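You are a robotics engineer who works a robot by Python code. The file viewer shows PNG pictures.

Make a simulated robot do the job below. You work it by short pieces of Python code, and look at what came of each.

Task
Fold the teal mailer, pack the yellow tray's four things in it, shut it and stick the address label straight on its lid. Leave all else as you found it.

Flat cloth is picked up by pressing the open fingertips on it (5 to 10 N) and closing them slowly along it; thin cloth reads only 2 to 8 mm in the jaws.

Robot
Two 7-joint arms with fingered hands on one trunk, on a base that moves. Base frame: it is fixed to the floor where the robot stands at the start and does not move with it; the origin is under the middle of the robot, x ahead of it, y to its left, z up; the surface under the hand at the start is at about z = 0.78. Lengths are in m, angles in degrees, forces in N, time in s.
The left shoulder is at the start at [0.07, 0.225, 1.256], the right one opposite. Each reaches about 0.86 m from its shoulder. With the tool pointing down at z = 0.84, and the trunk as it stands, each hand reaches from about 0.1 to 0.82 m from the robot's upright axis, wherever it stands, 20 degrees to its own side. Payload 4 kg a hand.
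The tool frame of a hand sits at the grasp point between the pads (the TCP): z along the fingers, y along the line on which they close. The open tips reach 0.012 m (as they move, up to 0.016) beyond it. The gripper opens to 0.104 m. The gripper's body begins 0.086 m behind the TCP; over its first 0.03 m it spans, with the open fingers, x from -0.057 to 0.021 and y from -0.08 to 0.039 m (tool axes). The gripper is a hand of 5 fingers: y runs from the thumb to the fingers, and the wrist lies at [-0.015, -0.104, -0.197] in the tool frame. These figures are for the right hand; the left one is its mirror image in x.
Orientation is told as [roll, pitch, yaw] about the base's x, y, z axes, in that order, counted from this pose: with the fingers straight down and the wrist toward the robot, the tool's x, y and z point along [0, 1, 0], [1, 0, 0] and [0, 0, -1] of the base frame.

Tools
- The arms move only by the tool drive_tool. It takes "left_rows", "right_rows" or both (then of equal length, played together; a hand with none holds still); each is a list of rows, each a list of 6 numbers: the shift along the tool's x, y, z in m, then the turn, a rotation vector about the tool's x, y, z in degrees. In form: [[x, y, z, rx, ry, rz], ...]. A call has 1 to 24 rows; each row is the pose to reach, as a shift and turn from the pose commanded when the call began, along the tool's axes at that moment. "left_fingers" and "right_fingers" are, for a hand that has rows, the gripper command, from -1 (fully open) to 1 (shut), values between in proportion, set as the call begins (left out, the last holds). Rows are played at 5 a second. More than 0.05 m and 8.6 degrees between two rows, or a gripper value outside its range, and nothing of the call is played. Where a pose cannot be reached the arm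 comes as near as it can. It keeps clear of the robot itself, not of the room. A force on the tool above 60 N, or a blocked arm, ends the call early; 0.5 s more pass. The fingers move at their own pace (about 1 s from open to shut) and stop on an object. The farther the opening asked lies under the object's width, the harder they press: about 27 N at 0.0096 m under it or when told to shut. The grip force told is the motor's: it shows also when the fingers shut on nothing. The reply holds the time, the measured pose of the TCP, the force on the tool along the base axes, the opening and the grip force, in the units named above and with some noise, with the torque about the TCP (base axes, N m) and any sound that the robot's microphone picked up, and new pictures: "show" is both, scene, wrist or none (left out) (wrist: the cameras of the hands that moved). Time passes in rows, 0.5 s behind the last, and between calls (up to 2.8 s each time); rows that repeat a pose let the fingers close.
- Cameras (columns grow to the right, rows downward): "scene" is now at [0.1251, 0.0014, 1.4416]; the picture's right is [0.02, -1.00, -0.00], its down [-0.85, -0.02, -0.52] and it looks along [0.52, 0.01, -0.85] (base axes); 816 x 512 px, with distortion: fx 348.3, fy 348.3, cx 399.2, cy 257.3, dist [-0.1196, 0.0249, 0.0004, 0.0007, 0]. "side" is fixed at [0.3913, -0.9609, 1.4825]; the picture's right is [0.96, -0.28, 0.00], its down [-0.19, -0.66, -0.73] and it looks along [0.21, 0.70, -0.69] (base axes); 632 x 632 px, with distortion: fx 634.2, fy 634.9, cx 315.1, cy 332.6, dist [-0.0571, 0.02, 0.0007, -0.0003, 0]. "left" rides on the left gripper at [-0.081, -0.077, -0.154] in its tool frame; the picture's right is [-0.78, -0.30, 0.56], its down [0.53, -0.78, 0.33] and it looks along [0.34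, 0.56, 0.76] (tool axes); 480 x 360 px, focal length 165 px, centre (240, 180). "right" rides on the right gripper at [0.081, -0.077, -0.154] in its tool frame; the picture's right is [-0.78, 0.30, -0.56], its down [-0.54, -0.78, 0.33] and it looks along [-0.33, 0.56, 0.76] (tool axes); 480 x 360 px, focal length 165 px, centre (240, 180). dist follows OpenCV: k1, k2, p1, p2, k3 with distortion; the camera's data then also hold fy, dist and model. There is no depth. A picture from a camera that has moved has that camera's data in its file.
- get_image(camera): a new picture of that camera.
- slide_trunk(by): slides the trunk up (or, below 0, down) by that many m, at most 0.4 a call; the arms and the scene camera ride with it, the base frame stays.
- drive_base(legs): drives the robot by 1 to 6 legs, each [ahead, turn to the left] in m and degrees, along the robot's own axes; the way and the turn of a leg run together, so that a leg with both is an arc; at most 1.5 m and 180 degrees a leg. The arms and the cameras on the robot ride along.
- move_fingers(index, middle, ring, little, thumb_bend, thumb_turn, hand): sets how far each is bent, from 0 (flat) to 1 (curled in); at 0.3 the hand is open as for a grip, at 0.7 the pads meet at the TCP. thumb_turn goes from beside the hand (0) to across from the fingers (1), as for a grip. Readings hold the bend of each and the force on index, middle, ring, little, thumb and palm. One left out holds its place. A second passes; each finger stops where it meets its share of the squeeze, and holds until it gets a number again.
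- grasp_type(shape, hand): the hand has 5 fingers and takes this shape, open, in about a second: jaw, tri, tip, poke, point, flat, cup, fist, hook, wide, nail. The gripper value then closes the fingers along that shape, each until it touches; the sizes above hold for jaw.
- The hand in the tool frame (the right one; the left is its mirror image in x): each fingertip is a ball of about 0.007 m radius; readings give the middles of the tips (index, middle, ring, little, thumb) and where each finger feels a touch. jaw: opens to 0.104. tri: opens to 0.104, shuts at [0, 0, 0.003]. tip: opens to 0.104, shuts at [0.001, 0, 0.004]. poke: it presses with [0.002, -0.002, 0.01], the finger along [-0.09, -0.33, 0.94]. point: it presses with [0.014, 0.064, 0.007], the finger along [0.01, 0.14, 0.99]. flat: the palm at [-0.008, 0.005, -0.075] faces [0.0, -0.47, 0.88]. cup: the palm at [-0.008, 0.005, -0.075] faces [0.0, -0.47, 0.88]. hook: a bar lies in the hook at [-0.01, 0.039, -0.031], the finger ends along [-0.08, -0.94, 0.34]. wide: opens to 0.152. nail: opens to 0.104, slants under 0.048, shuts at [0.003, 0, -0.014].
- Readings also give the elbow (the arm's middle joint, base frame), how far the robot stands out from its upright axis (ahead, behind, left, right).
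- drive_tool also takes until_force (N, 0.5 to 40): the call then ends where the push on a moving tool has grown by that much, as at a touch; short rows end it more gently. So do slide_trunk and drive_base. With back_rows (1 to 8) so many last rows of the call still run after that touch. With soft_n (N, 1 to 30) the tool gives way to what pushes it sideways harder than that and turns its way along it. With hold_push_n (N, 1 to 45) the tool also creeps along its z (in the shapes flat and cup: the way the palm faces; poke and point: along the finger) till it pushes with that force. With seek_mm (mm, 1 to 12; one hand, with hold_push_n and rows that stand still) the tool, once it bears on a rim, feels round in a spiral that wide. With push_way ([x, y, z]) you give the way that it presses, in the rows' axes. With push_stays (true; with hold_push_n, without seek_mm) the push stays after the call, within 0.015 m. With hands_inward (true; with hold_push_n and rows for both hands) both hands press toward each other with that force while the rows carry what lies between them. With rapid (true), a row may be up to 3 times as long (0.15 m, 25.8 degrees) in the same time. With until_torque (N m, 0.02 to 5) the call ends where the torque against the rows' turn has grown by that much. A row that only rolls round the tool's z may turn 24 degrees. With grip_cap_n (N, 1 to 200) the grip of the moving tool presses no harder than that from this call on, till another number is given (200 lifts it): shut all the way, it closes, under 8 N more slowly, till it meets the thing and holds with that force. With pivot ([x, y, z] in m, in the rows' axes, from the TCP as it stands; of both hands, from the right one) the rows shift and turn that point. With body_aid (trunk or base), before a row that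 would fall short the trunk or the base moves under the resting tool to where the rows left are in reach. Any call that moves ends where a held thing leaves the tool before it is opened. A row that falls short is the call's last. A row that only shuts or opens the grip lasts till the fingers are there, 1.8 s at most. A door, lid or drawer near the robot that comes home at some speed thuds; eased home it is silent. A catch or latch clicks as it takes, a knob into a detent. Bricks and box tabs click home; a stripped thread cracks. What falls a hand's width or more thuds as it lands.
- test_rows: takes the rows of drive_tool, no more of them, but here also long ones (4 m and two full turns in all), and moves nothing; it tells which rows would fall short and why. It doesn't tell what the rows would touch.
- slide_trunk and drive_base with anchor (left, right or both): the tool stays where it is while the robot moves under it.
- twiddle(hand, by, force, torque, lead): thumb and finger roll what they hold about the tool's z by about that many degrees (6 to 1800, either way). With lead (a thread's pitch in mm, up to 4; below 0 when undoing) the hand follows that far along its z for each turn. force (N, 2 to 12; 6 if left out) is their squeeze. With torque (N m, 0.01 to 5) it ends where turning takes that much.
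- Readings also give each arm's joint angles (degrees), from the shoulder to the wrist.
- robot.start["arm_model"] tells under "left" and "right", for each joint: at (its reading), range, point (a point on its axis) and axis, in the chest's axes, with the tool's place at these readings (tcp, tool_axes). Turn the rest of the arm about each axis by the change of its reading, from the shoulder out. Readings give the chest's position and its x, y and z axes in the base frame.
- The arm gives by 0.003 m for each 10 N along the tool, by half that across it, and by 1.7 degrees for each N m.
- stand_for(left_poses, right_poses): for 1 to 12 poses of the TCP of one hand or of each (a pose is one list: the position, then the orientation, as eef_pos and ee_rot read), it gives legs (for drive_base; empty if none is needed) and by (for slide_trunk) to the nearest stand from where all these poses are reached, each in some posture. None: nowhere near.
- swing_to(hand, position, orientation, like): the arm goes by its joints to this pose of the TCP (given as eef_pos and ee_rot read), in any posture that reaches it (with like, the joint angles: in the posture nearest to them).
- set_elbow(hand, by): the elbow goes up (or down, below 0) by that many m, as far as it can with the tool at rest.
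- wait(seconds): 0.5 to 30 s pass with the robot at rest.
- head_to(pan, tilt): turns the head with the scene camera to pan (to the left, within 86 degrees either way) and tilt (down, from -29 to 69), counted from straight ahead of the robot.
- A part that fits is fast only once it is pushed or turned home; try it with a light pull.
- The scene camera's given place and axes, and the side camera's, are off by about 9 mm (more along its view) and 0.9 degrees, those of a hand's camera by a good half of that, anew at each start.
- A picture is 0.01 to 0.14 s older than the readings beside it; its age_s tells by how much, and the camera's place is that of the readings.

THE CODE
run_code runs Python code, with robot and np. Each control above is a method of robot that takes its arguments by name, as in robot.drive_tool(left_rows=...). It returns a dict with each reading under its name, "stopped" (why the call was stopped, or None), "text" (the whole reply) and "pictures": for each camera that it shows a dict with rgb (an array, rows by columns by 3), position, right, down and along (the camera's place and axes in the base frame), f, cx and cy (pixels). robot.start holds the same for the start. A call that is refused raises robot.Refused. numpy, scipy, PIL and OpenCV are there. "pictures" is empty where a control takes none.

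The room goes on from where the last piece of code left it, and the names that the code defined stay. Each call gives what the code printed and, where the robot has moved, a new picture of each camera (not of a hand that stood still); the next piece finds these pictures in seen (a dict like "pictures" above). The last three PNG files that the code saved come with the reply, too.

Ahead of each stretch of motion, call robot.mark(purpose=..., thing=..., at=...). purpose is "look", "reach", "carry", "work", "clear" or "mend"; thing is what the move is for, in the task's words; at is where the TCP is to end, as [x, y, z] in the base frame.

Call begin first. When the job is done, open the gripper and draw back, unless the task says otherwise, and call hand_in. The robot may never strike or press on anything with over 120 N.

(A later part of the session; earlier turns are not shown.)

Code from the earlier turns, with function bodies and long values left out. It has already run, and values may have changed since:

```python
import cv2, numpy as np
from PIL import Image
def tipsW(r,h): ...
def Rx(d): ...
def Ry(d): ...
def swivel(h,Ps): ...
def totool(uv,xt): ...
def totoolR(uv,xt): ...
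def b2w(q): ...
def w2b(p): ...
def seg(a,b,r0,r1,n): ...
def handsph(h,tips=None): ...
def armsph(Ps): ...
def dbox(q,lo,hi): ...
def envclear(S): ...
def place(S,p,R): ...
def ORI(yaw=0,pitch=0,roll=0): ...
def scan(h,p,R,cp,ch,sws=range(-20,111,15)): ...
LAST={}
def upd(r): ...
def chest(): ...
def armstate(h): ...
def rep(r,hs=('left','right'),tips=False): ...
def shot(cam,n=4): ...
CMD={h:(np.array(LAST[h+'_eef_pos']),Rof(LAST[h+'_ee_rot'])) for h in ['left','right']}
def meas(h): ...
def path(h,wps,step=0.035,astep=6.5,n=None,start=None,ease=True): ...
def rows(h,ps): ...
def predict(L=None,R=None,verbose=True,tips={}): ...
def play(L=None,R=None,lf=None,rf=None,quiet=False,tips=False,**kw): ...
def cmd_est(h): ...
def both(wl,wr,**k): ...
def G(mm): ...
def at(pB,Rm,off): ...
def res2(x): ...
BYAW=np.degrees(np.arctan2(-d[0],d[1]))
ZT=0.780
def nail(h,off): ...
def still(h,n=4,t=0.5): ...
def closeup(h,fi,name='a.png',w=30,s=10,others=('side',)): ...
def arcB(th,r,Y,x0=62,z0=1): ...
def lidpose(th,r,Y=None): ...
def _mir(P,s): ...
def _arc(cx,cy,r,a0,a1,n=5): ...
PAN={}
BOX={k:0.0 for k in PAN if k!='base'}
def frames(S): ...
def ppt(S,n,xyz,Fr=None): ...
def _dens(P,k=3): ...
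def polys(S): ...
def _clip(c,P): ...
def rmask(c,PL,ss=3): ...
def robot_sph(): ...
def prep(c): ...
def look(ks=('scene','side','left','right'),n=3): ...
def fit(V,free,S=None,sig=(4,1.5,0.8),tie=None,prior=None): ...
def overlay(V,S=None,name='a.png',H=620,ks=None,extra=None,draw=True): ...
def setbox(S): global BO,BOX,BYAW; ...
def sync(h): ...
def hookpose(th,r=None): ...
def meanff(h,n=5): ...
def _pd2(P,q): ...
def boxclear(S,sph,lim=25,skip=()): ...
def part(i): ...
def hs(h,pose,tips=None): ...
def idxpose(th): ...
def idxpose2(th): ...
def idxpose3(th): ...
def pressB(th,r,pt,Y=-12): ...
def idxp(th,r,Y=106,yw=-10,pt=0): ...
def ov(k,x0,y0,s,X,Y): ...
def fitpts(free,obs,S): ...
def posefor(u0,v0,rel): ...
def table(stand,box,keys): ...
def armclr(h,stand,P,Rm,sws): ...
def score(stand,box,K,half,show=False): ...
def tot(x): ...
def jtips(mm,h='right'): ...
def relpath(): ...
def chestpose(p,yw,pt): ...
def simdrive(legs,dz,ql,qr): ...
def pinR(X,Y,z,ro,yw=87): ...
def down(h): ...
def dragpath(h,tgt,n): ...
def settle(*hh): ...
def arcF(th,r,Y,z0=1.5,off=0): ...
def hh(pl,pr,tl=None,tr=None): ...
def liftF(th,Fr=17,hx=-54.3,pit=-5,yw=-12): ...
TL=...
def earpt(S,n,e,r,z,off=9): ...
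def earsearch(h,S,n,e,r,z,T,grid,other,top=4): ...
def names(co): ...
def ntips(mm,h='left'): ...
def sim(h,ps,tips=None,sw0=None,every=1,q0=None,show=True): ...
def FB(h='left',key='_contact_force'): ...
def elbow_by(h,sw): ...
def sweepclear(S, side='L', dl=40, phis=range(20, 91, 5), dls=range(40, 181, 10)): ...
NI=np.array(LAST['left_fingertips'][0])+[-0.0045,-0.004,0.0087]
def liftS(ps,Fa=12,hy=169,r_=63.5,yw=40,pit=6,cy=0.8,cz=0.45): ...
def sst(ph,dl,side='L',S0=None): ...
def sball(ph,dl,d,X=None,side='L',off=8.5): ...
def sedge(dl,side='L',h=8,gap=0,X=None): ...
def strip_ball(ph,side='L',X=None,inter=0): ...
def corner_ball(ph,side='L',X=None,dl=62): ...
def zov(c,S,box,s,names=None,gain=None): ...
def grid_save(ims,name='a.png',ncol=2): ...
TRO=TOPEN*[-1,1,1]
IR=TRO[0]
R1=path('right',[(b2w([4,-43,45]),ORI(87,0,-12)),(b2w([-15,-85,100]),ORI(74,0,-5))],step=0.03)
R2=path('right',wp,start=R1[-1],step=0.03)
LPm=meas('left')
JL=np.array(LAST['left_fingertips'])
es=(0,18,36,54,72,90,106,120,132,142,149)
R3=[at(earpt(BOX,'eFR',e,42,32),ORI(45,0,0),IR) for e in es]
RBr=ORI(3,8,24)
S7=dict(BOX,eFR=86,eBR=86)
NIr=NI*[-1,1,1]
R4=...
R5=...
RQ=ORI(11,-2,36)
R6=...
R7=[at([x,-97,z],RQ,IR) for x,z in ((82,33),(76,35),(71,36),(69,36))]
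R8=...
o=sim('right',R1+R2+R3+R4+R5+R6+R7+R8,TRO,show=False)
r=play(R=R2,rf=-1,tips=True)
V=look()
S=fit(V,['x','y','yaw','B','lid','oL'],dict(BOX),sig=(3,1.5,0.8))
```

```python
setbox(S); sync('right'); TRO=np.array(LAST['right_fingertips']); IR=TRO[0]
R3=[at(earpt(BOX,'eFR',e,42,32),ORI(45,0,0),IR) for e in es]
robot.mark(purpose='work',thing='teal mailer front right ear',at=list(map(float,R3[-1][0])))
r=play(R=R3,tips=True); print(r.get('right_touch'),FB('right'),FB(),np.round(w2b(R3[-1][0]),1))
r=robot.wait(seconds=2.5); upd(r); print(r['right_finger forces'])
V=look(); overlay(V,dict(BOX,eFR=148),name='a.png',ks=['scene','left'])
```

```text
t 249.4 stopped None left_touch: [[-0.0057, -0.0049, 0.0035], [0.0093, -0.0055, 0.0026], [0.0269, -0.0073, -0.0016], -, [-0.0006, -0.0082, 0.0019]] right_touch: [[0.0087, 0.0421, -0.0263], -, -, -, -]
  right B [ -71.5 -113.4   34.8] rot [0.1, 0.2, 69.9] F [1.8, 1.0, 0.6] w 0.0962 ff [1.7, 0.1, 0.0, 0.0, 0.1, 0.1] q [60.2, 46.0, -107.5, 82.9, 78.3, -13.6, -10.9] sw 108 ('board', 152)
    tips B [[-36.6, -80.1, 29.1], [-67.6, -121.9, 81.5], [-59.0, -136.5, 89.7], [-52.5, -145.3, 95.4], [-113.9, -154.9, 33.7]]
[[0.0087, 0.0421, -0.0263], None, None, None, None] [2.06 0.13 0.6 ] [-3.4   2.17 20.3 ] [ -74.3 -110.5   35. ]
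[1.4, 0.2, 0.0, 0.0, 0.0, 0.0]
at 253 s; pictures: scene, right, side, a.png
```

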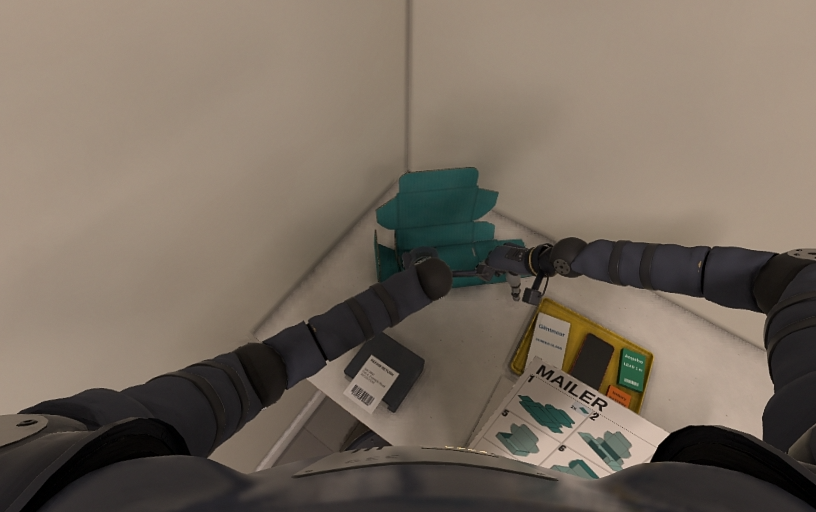

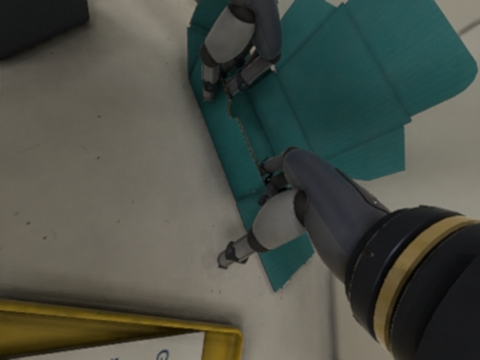

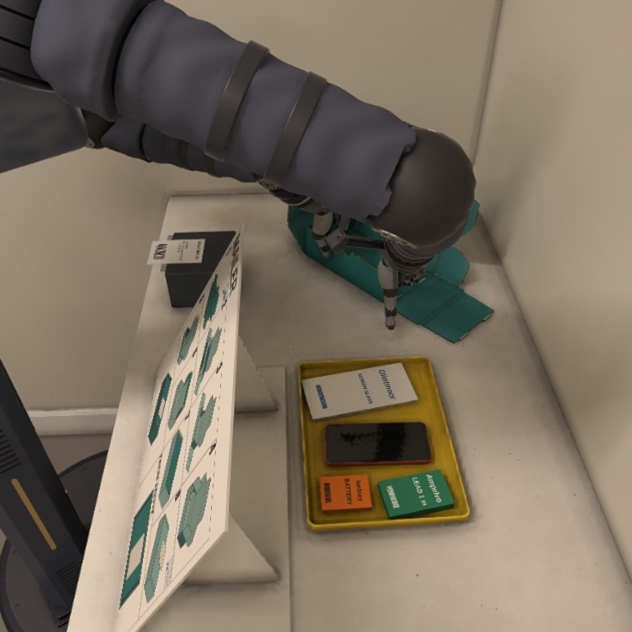

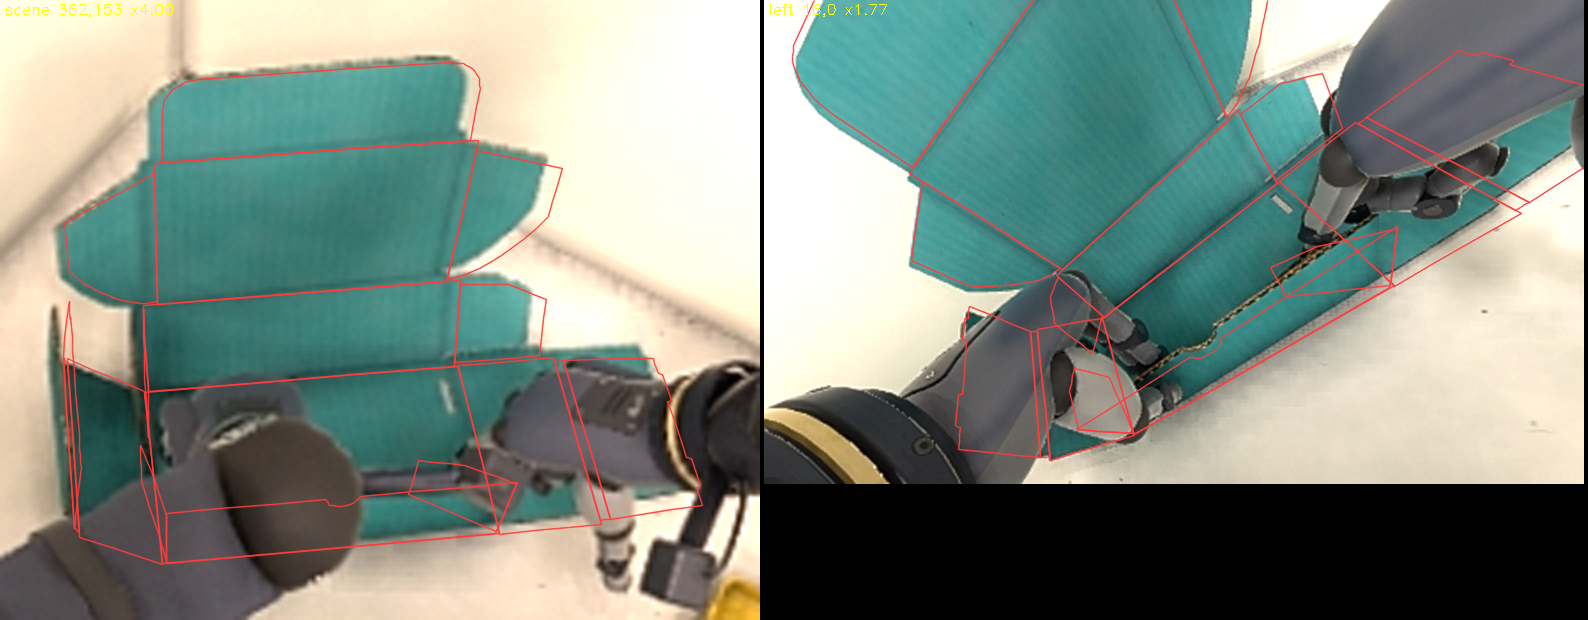

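```python
CMD['left']=cmd_est('left')
robot.mark(purpose='work',thing='teal mailer (hold)',at=LAST['left_eef_pos'])
r=play(L=[CMD['left']]*3,hold_push_n=29,push_stays=True,tips=True); print(FB())
V=look(); S=fit(V,['x','y','yaw','B','lid','oL'],dict(BOX,eFR=165,yaw=BYAW+3),sig=(4,2,0.8)); overlay(V,S,name='a.png'); setbox(S); print(np.round(w2b(tipsW(LAST,'right')),1),np.round(w2b(tipsW(LAST,'left')),1), w2b(CMD['right'][0]),w2b(LAST['right_eef_pos']))
```

```text
t 253.9 stopped None left_touch: [[-0.0067, -0.0051, 0.0025], [0.009, -0.0065, 0.003], [0.0273, -0.0075, -0.0009], -, [0.0002, -0.0087, 0.0025]] right_touch: [[0.0095, 0.0399, -0.0261], -, -, -, -]
  left B [-51.2  42.4  40.3] rot [-0.6, -0.1, 23.9] F [-3.7, 1.3, 27.2] w 0.0002 ff [15.4, 9.0, 2.2, 0.1, 30.5, 0.1] q [25.9, 2.1, -60.4, 75.5, -10.3, -70.5, 68.0] sw 30 ('disp', 126)
    tips B [[-53.0, 36.6, 37.8], [-53.3, 51.6, 37.7], [-52.8, 69.1, 41.0], [-47.7, 84.6, 51.6], [-64.1, 42.1, 38.6]]
[-2.78  2.76 27.2 ]
fit {'x': 744.5, 'y': -98.6, 'yaw': 27.6, 'B': 66.3, 'lid': 19.2, 'oL': 43.8} sd [0.1 0.2 0.  0.1 0.1 0.5] rms 0.069
[[ -40.2  -79.1   29.2]
 [ -73.8 -121.5   81.3]
 [ -65.8 -136.4   89.5]
 [ -59.6 -145.4   95.2]
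 [-121.2 -152.9   33.5]] [[-54.   36.4  37.8]
 [-53.7  51.4  37.7]
 [-52.6  68.9  41. ]
 [-46.9  84.2  51.6]
 [-64.9  42.4  38.6]] [ -80.84932428 -109.73012445   35.        ] [ -77.35455956 -112.95886085   34.6       ]
at 255 s; pictures: scene, side, a.png
```

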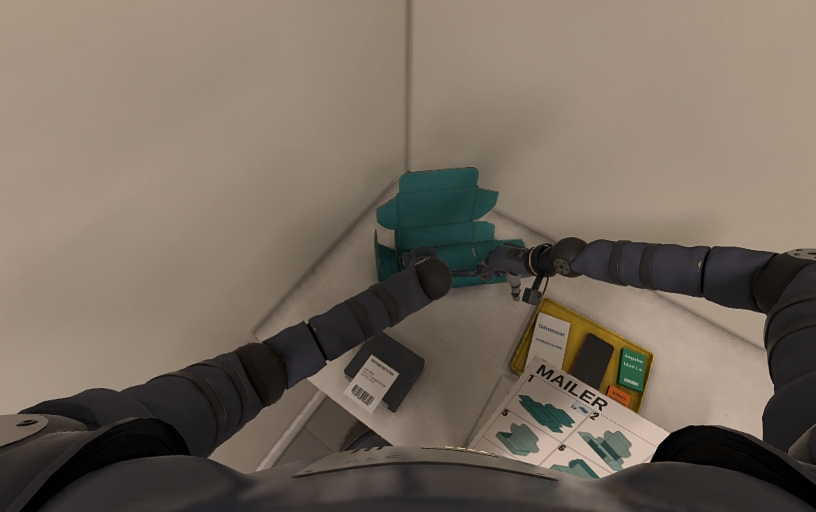

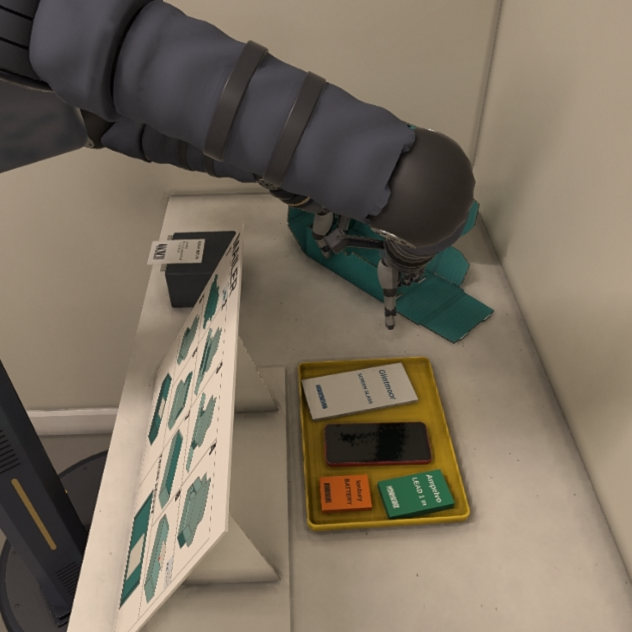

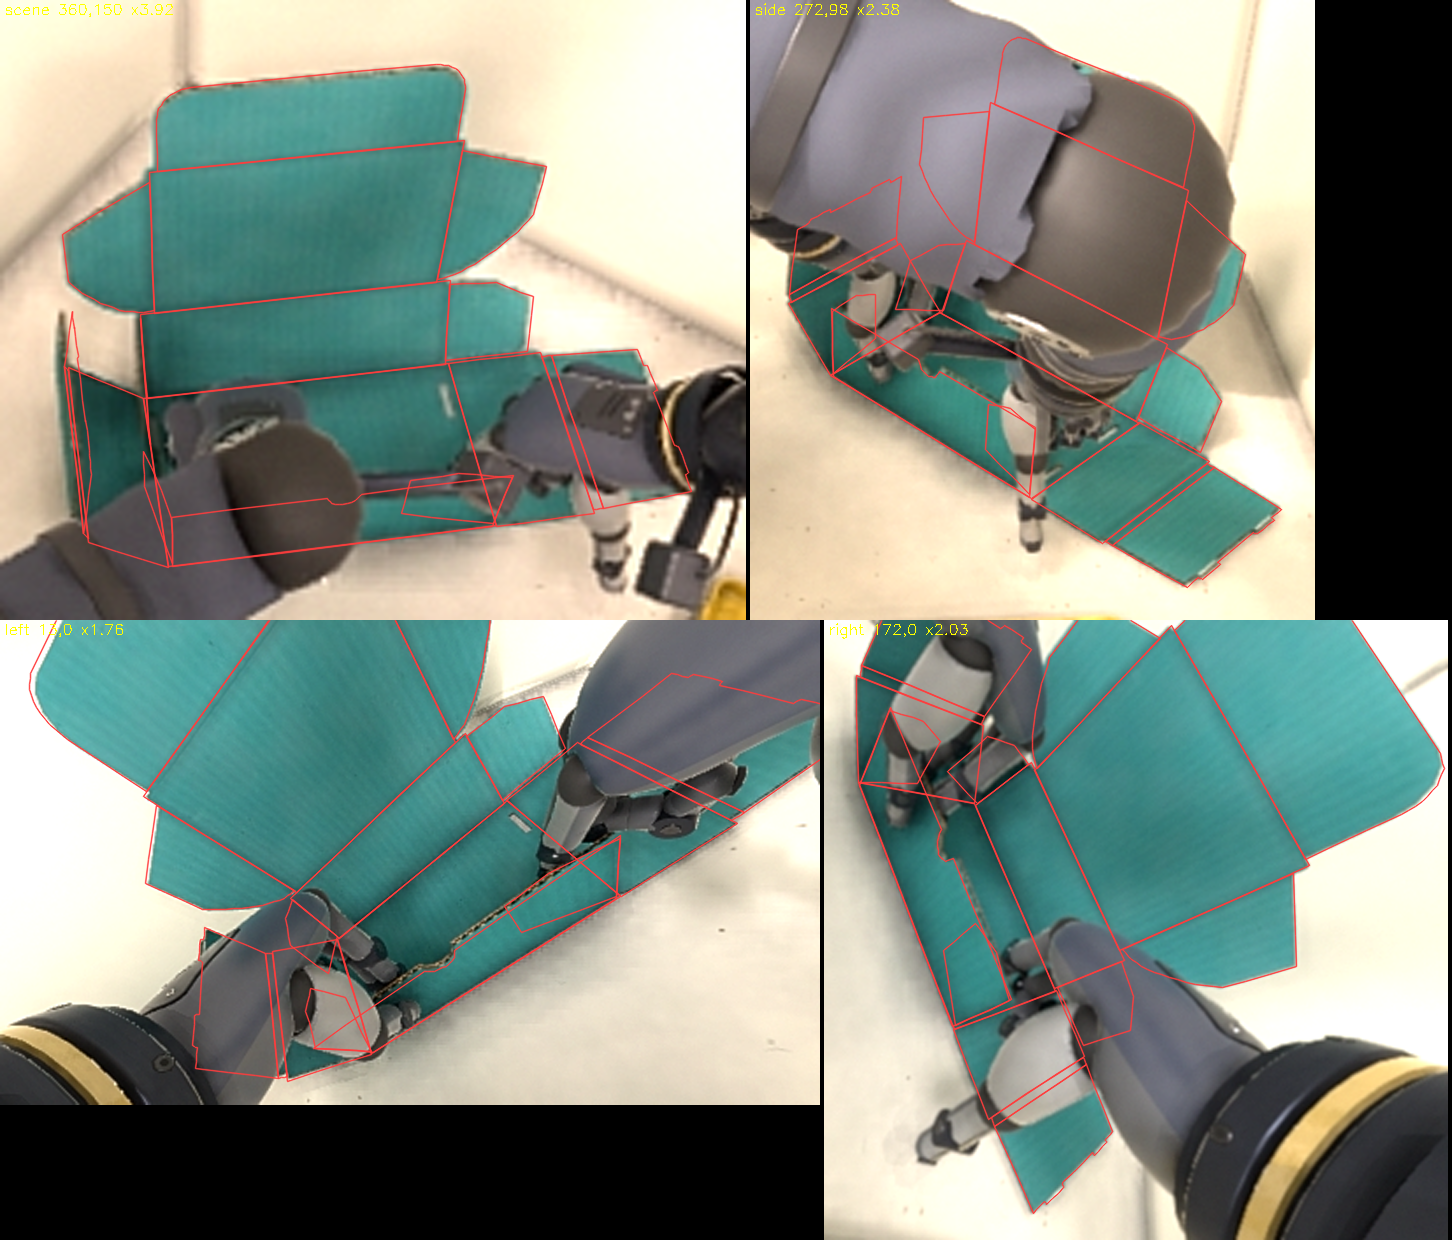

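```python
setbox(dict(BOX,F=92)); sync('right'); LPm=meas('left'); JL=np.array(LAST['left_fingertips'])
R4=[at(earpt(BOX,'eFR',e,r_,32),ORI(yw,0,0),IR) for e,yw,r_ in ((140,42,36),(122,41,40),(104,38,42),(86,33,43))]
R4+=path('right',[at([-10,-138,42],ORI(25,1,6),IR),at([45,-162,56],ORI(7,3,17),IR),at([93,-158,55],ORI(0,5,22),IR),at([93,-143,24],ORI(0,5,23),IR)],start=R4[-1],step=0.028)
for x in R4[4:]: print(np.round(w2b(x[0]+x[1]@IR)),boxclear(dict(BOX,eFR=95),hs('right',x,TRO),lim=10))
o=sim('right',R4,TRO,every=3); print(min(x[4]['back'] for x in o))
robot.mark(purpose='reach',thing='teal mailer back right ear',at=list(map(float,R4[-1][0])))
if min(x[4]['back'] for x in o)>15: r=play(R=R4,tips=True); print(r.get('right_touch'),FB('right'),FB())
V=look(); overlay(V,dict(BOX,eFR=95),name='a.png')
```

```text
[ -16. -124.   37.] {}
[ -12. -136.   41.] {}
[  -3. -143.   45.] {}
[  10. -150.   50.] {}
[  27. -156.   54.] {}
[  45. -162.   56.] {}
[  72. -163.   56.] {'eBR': (9, 'idxtip')}
[  92. -159.   55.] {'eBR': (9, 'idxtip')}
[  96. -151.   46.] {'eBR': (7, 'idxtip')}
[  93. -143.   24.] {'eBR': (2, 'idx')}
   0 [ -75. -118.   34.] e0.000 q [60, 46, -108, 82, 82, -13, -15] sw109 arm ('board', 153) hand ('board', 120)
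   3 [ -68. -144.   34.] e0.000 q [59, 48, -106, 81, 65, -13, 8] sw108 arm ('board', 154) hand ('back', 128)
   6 [ -58. -165.   48.] e0.000 q [63, 49, -109, 79, 85, -12, 2] sw112 arm ('back', 135) hand ('back', 95)
   9 [ -14. -169.   61.] e0.000 q [62, 45, -104, 70, 98, -16, 6] sw108 arm ('back', 101) hand ('back', 52)
   12 [  37. -152.   52.] e0.000 q [58, 36, -96, 55, 109, -21, 0] sw101 arm ('back', 74) hand ('back', 25)
   13 [  34. -143.   31.] e0.000 q [55, 33, -93, 51, 112, -20, -5] sw98 arm ('back', 80) hand ('back', 32)
22
t 258.3 stopped None left_touch: [[-0.0056, -0.0049, 0.0025], [0.0088, -0.0057, 0.0024], [0.0269, -0.0067, -0.0016], -, [0.0001, -0.0082, 0.0015]] right_touch: [[0.005, 0.0427, -0.0231], -, -, -, -]
  right B [  33.  -143.1   31.6] rot [22.9, 5.1, 27.8] F [0.7, 0.2, 0.4] w 0.0938 ff [0.4, 0.0, 0.1, 0.0, 0.0, 0.0] q [54.9, 33.5, -92.5, 51.3, 109.9, -20.8, -3.8] sw 98 ('back', 80)
    tips B [[91.4, -141.8, 24.7], [33.3, -169.3, 71.4], [29.4, -187.6, 72.9], [28.0, -199.8, 74.1], [-26.1, -142.7, 35.7]]
[[0.005, 0.0427, -0.0231], None, None, None, None] [ 0.71 -0.15  0.4 ] [-2.93  3.45 29.2 ]
at 259 s; pictures: scene, right, side, a.png
```

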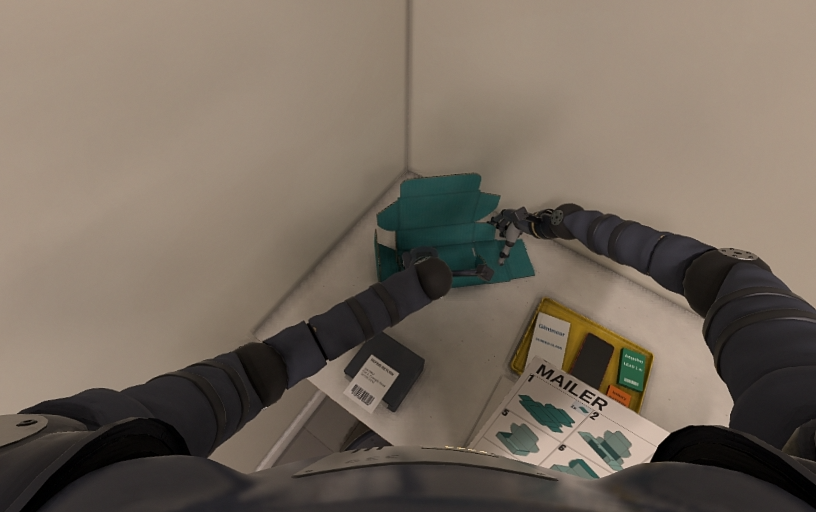

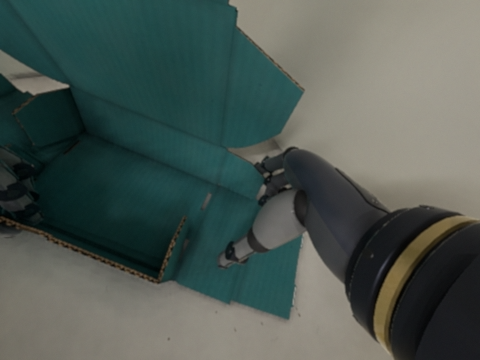

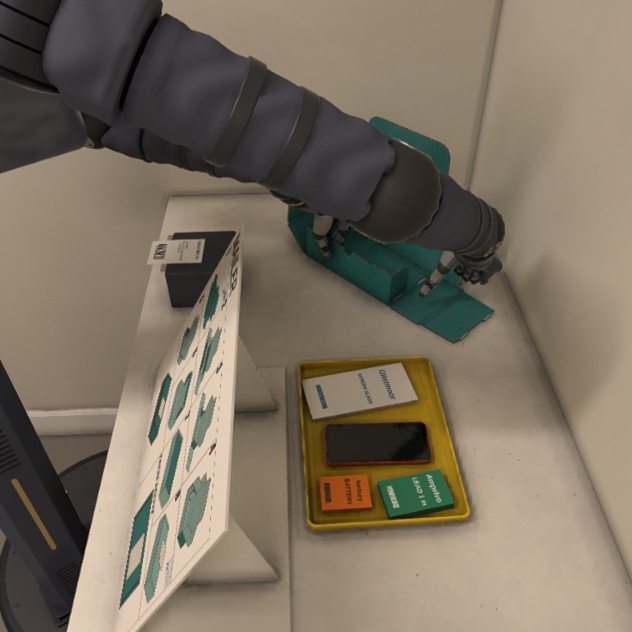

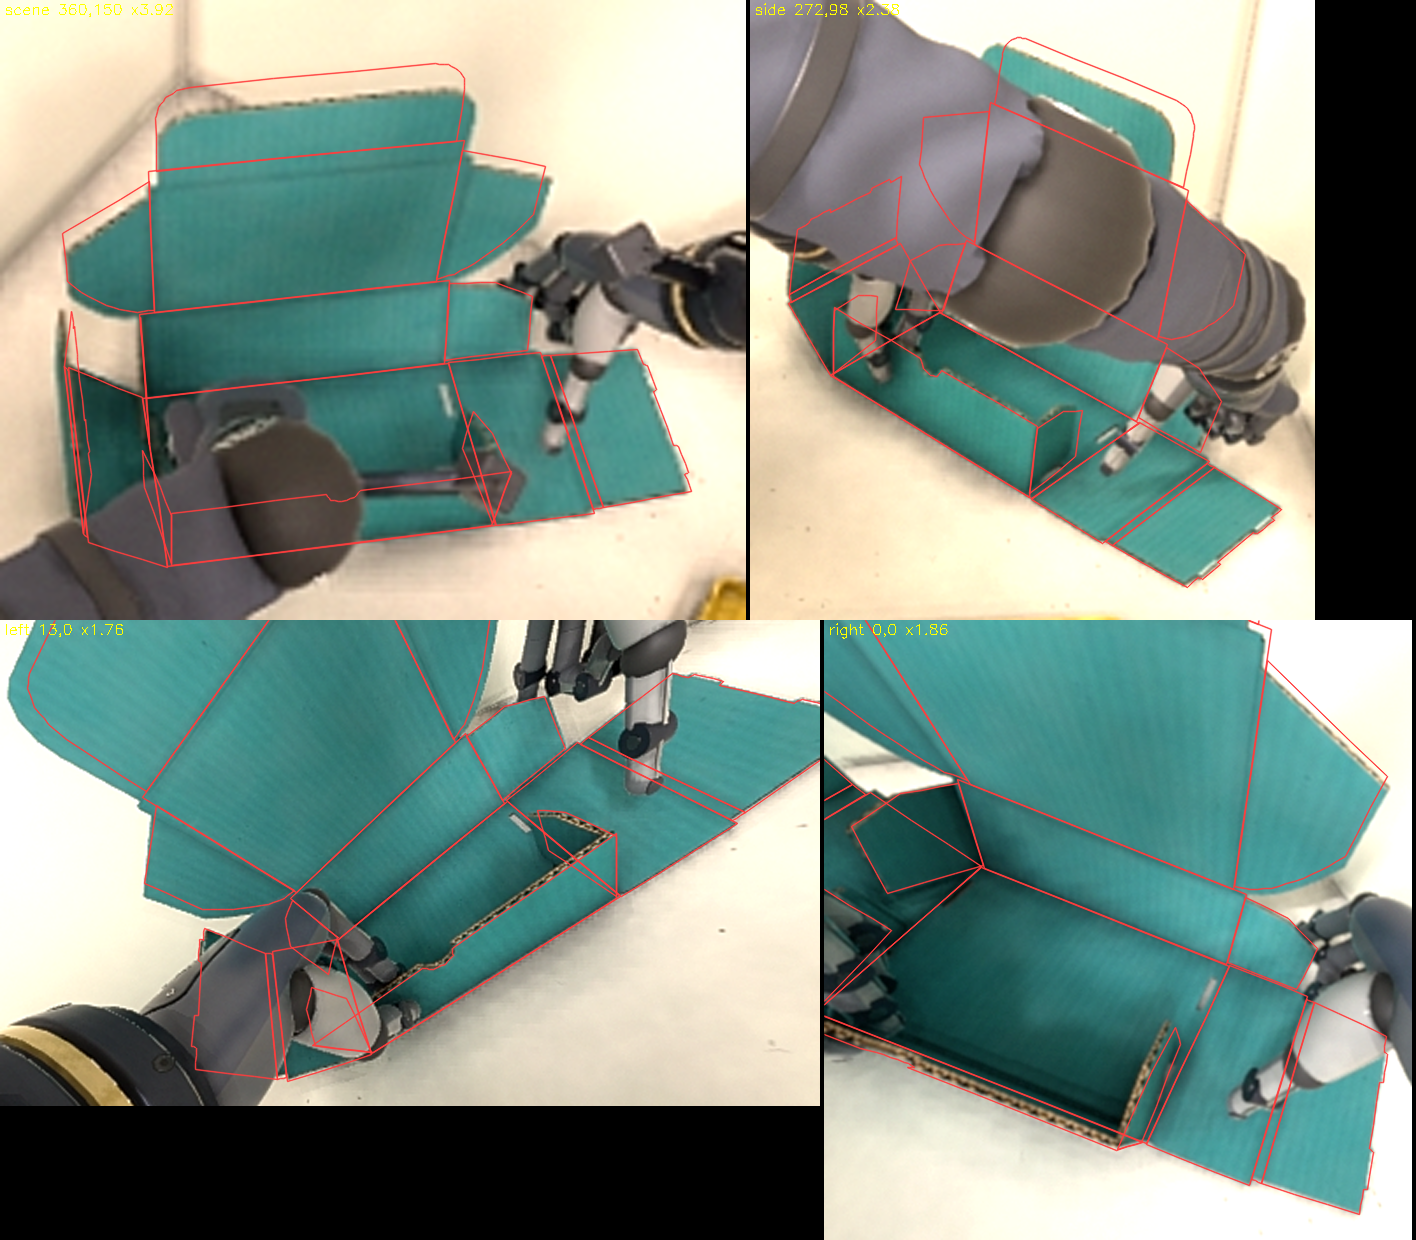

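```python
import inspect
V=look()
print(V.keys())
print({k:round(float(v),1) for k,v in BOX.items()})
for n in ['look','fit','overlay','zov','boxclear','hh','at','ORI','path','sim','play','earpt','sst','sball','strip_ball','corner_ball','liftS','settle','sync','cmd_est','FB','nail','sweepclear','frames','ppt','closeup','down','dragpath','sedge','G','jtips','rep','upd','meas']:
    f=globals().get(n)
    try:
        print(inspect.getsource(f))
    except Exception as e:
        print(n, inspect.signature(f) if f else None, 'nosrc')
```

```text
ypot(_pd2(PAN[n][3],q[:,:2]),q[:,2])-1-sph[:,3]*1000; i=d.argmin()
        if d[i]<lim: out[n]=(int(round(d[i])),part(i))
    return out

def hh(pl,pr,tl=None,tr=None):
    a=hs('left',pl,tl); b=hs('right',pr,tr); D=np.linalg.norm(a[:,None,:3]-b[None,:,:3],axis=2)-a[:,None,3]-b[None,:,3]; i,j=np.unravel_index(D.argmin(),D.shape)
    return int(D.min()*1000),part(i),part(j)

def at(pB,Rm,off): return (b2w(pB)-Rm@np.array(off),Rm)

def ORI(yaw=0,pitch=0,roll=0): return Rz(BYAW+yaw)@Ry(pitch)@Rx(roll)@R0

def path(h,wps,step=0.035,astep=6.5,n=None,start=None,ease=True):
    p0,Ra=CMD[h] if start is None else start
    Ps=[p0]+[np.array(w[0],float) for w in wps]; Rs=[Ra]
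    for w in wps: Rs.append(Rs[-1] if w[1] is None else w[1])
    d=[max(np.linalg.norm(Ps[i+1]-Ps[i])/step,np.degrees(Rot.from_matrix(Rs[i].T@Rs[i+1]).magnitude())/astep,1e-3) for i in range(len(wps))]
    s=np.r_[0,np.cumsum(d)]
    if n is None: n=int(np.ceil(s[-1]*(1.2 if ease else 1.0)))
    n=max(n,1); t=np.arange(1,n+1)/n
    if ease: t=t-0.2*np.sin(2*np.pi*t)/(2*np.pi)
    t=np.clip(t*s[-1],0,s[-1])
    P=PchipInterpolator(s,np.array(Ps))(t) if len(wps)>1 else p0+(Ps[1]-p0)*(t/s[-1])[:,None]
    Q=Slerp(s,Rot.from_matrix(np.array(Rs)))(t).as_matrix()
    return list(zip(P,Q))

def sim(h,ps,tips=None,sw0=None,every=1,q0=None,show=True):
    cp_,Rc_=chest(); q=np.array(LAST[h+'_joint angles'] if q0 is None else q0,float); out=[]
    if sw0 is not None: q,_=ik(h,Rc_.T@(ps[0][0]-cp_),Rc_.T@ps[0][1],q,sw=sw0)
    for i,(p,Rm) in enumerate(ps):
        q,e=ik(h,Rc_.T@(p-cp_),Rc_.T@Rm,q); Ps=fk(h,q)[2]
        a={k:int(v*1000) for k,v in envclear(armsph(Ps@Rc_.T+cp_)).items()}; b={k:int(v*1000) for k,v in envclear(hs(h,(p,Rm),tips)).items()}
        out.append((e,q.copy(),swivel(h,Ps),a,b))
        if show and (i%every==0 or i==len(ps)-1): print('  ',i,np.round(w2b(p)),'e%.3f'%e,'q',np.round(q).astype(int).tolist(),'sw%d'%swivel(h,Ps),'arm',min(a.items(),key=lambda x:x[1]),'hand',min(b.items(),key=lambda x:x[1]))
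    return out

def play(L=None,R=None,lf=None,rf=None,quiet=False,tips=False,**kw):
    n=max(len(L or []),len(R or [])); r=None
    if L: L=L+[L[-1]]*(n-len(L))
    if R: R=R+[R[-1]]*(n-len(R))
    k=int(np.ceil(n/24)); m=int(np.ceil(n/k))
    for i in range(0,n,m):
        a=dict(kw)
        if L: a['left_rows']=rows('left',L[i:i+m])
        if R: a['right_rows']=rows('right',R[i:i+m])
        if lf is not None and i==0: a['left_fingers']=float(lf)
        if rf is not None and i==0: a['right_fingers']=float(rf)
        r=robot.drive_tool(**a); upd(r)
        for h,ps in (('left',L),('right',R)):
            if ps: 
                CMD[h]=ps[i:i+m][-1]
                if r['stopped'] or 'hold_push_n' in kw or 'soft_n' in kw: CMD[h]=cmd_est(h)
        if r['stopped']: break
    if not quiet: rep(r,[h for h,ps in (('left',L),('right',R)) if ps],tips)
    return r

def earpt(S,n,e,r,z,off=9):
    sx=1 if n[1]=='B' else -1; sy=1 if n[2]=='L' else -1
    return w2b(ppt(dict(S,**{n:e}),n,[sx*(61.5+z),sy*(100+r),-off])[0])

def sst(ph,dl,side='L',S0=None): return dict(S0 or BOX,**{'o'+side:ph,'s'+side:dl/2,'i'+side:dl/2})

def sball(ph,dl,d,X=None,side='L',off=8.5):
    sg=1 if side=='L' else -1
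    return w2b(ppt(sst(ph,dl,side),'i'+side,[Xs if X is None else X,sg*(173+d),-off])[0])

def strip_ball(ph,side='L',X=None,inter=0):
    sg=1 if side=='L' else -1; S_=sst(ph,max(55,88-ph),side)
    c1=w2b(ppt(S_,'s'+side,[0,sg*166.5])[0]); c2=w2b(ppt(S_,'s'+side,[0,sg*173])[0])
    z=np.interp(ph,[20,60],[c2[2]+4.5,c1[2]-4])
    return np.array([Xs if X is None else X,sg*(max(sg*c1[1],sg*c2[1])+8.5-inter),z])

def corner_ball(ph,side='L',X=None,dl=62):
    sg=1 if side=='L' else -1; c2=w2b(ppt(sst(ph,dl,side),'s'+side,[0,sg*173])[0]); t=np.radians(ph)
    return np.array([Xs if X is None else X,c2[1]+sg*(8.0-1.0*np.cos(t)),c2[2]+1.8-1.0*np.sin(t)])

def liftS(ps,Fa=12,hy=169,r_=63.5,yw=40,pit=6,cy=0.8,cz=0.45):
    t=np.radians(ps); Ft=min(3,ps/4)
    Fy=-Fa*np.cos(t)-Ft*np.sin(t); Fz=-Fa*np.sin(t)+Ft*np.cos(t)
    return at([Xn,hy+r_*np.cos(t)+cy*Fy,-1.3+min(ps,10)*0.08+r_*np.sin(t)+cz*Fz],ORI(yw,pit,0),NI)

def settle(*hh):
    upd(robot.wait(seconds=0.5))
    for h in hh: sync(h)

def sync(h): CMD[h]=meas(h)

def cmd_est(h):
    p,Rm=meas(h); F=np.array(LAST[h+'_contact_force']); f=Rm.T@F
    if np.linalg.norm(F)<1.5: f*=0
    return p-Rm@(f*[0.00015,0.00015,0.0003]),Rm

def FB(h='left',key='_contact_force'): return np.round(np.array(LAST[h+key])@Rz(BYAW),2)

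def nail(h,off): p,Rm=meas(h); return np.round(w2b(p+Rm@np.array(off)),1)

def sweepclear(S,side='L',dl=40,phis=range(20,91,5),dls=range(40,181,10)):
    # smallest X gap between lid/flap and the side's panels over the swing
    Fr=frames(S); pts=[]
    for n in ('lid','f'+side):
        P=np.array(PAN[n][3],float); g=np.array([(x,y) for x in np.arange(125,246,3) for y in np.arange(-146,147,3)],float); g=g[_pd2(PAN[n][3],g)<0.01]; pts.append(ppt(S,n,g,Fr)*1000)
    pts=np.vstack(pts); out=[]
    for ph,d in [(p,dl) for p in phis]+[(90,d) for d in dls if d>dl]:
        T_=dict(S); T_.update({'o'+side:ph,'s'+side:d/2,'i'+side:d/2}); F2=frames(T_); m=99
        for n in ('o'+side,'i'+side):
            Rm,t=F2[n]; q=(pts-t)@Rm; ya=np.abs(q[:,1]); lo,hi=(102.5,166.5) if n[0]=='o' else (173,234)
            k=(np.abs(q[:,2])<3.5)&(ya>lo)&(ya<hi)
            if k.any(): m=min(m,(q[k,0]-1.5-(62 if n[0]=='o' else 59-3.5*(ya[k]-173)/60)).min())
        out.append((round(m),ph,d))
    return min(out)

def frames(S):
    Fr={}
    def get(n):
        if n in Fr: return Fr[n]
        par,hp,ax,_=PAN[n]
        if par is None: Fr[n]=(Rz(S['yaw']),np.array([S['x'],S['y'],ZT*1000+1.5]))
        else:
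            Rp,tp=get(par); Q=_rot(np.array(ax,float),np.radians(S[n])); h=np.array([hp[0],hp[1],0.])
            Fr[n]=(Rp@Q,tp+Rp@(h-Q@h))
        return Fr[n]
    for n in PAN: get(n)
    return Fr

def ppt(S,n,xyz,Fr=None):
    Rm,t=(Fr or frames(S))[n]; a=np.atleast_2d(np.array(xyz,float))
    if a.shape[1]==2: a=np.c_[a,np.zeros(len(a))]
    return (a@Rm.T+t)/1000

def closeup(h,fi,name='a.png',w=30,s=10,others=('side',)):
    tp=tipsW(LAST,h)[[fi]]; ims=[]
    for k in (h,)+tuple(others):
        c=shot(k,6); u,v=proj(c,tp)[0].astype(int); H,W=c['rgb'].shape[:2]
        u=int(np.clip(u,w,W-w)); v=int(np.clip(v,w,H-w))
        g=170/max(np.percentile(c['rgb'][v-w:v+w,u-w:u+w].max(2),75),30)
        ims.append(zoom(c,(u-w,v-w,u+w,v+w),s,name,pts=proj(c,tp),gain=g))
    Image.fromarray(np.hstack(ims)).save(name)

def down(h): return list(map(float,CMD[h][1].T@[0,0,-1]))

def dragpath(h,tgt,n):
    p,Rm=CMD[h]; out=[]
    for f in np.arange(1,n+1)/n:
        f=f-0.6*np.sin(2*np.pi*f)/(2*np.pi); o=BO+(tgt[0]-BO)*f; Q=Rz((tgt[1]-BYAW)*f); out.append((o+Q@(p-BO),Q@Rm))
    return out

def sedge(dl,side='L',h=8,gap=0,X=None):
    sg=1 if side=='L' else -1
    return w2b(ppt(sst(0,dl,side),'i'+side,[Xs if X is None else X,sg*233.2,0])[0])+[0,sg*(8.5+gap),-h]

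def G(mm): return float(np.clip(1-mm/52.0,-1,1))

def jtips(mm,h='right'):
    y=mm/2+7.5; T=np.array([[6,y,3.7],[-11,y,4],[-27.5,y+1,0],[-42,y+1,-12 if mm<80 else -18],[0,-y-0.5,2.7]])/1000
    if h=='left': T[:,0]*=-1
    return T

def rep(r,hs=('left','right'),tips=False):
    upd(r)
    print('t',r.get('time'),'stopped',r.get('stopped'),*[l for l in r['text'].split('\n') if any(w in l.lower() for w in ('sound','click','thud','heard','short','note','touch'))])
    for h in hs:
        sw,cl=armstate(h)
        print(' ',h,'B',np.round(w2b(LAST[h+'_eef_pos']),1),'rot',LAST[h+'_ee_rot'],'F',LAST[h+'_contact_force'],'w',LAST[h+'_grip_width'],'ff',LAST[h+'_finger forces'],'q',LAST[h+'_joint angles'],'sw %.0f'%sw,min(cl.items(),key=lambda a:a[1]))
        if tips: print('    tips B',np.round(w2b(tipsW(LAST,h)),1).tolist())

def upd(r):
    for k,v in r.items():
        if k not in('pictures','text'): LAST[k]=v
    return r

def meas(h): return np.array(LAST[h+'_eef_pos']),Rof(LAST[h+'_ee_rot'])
at 262 s; pictures: none, as the robot has not moved
```

```python
for k,c in V.items():
    print(k,c['rgb'].shape)
Image.fromarray(V['scene']['rgb'].astype(np.uint8)).resize((1632,1024),Image.LANCZOS).save('a.png')
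Image.fromarray(V['side']['rgb'].astype(np.uint8)).resize((1264,1264),Image.LANCZOS).save('b.png')
Image.fromarray(np.hstack([V['left']['rgb'],V['right']['rgb']]).astype(np.uint8)).resize((1920,720),Image.LANCZOS).save('c.png')
print(PAN)
print(LAST.keys())
```

```text
scene (512, 816, 3)
side (632, 632, 3)
left (360, 480, 3)
right (360, 480, 3)
{'base': (None, None, None, [(-61.5, -102.5), (61.5, -102.5), (61.5, 102.5), (-61.5, 102.5)]), 'F': ('base', (-61.5, 0), (0, 1, 0), [(-61.5, -100), (-61.5, 100), (-124, 100), (np.float64(-124.0), np.float64(10.0)), (np.float64(-116.92893218813452), np.float64(7.071067811865475)), (np.float64(-114.0), np.float64(0.0)), (np.float64(-116.92893218813452), np.float64(-7.071067811865475)), (np.float64(-124.0), np.float64(-10.0)), (-124, -100)]), 'B': ('base', (61.5, 0), (0, -1, 0), [(61.5, -100), (124.5, -100), (124.5, 100), (61.5, 100)]), 'lid': ('B', (124.5, 0), (0, -1, 0), [(124.5, -91), (244, -91), (244, 91), (124.5, 91)]), 'tuck': ('lid', (244, 0), (0, -1, 0), [(244, -86.5), (np.float64(281.0), np.float64(-86.0)), (np.float64(288.27098521493673), np.float64(-84.55371111771444)), (np.float64(294.4350288425444), np.float64(-80.4350288425444)), (np.float64(298.55371111771444), np.float64(-74.2709852149367)), (np.float64(300.0), np.float64(-67.0)), (np.float64(300.0), np.float64(67.0)), (np.float64(298.55371111771444), np.float64(74.2709852149367)), (np.float64(294.4350288425444), np.float64(80.4350288425444)), (np.float64(288.27098521493673), np.float64(84.55371111771444)), (np.float64(281.0), np.float64(86.0)), (244, 86.5)]), 'eBL': ('B', (0, 100), (1, 0, 0), [(64.5, 100), (64.5, 157), (106, 157), (119.5, 131), (122, 100)]), 'eFL': ('F', (0, 100), (1, 0, 0), [(-64.5, 100), (-64.5, 157), (-106, 157), (-119.5, 131), (-122, 100)]), 'oL':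 ('base', (0, 102.5), (1, 0, 0), [(-62, 102.5), (62, 102.5), (62, 166.5), (-62, 166.5)]), 'sL': ('oL', (0, 166.5), (1, 0, 0), [(-59, 166.5), (59, 166.5), (59, 173), (-59, 173)]), 'iL': ('sL', (0, 173), (1, 0, 0), [(-59, 173), (59, 173), (55.5, 233.2), (43, 233.2), (42, 236), (22, 236), (21, 233.2), (-21, 233.2), (-22, 236), (-42, 236), (-43, 233.2), (-55.5, 233.2)]), 'fL': ('lid', (0, 91), (1, 0, 0), [(127, 91), (130, 102), (138, 114), (150, 126), (164, 137), (178, 145), (217.7, 145), (236.5, 91)]), 'eBR': ('B', (0, -100), (-1, 0, 0), [(64.5, -100), (64.5, -157), (106, -157), (119.5, -131), (122, -100)]), 'eFR': ('F', (0, -100), (-1, 0, 0), [(-64.5, -100), (-64.5, -157), (-106, -157), (-119.5, -131), (-122, -100)]), 'oR': ('base', (0, -102.5), (-1, 0, 0), [(-62, -102.5), (62, -102.5), (62, -166.5), (-62, -166.5)]), 'sR': ('oR', (0, -166.5), (-1, 0, 0), [(-59, -166.5), (59, -166.5), (59, -173), (-59, -173)]), 'iR': ('sR', (0, -173), (-1, 0, 0), [(-59, -173), (59, -173), (55.5, -233.2), (43, -233.2), (42, -236), (22, -236), (21, -233.2), (-21, -233.2), (-22, -236), (-42, -236), (-43, -233.2), (-55.5, -233.2)]), 'fR': ('lid', (0, -91), (-1, 0, 0), [(127, -91), (130, -102), (138, -114), (150, -126), (164, -137), (178, -145), (217.7, -145), (236.5, -91)])}
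dict_keys(['stopped', 'time', 'left_eef_pos', 'left_ee_rot', 'left_contact_force', 'left_moment', 'left_grip_width', 'left_finger_force', 'left_shape', 'left_bend', 'left_finger forces', 'left_fingertips', 'left_joint angles', 'left_elbow', 'right_eef_pos', 'right_ee_rot', 'right_contact_force', 'right_moment', 'right_grip_width', 'right_finger_force', 'right_shape', 'right_bend', 'right_finger forces', 'right_fingertips', 'right_joint angles', 'right_elbow', 'trunk travel left (down, up)', 'robot x, y, heading', 'stands out', 'chest position', 'chest axes', 'head pan, tilt', 'arm_model', "left joints allow a turn about the tool's z of", "right joints allow a turn about the tool's z of", 'right hand out of reach, approached as far as the arm can', 'right_touch', 'stopped in row 5 (right hand)', 'left_mean force', 'right_mean force', 'right_still pressing with', 'left_touch', 'stopped in row 6 (left hand)', 'stopped in row 9 (left hand)', 'stopped in row 7 (left hand)', 'left hand out of reach, approached as far as the arm can', 'stopped in row 5 (left hand)', 'left_still pressing with', 'stopped in row 4 (right hand)', 'stopped in row 4 (left hand)', 'stopped in row 8 (left hand)', 'the left forearm leant on something, up to 19 N', 'the left forearm leant on something, up to 12 N'])
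at 262 s; pictures: a.png, b.png, c.png
```

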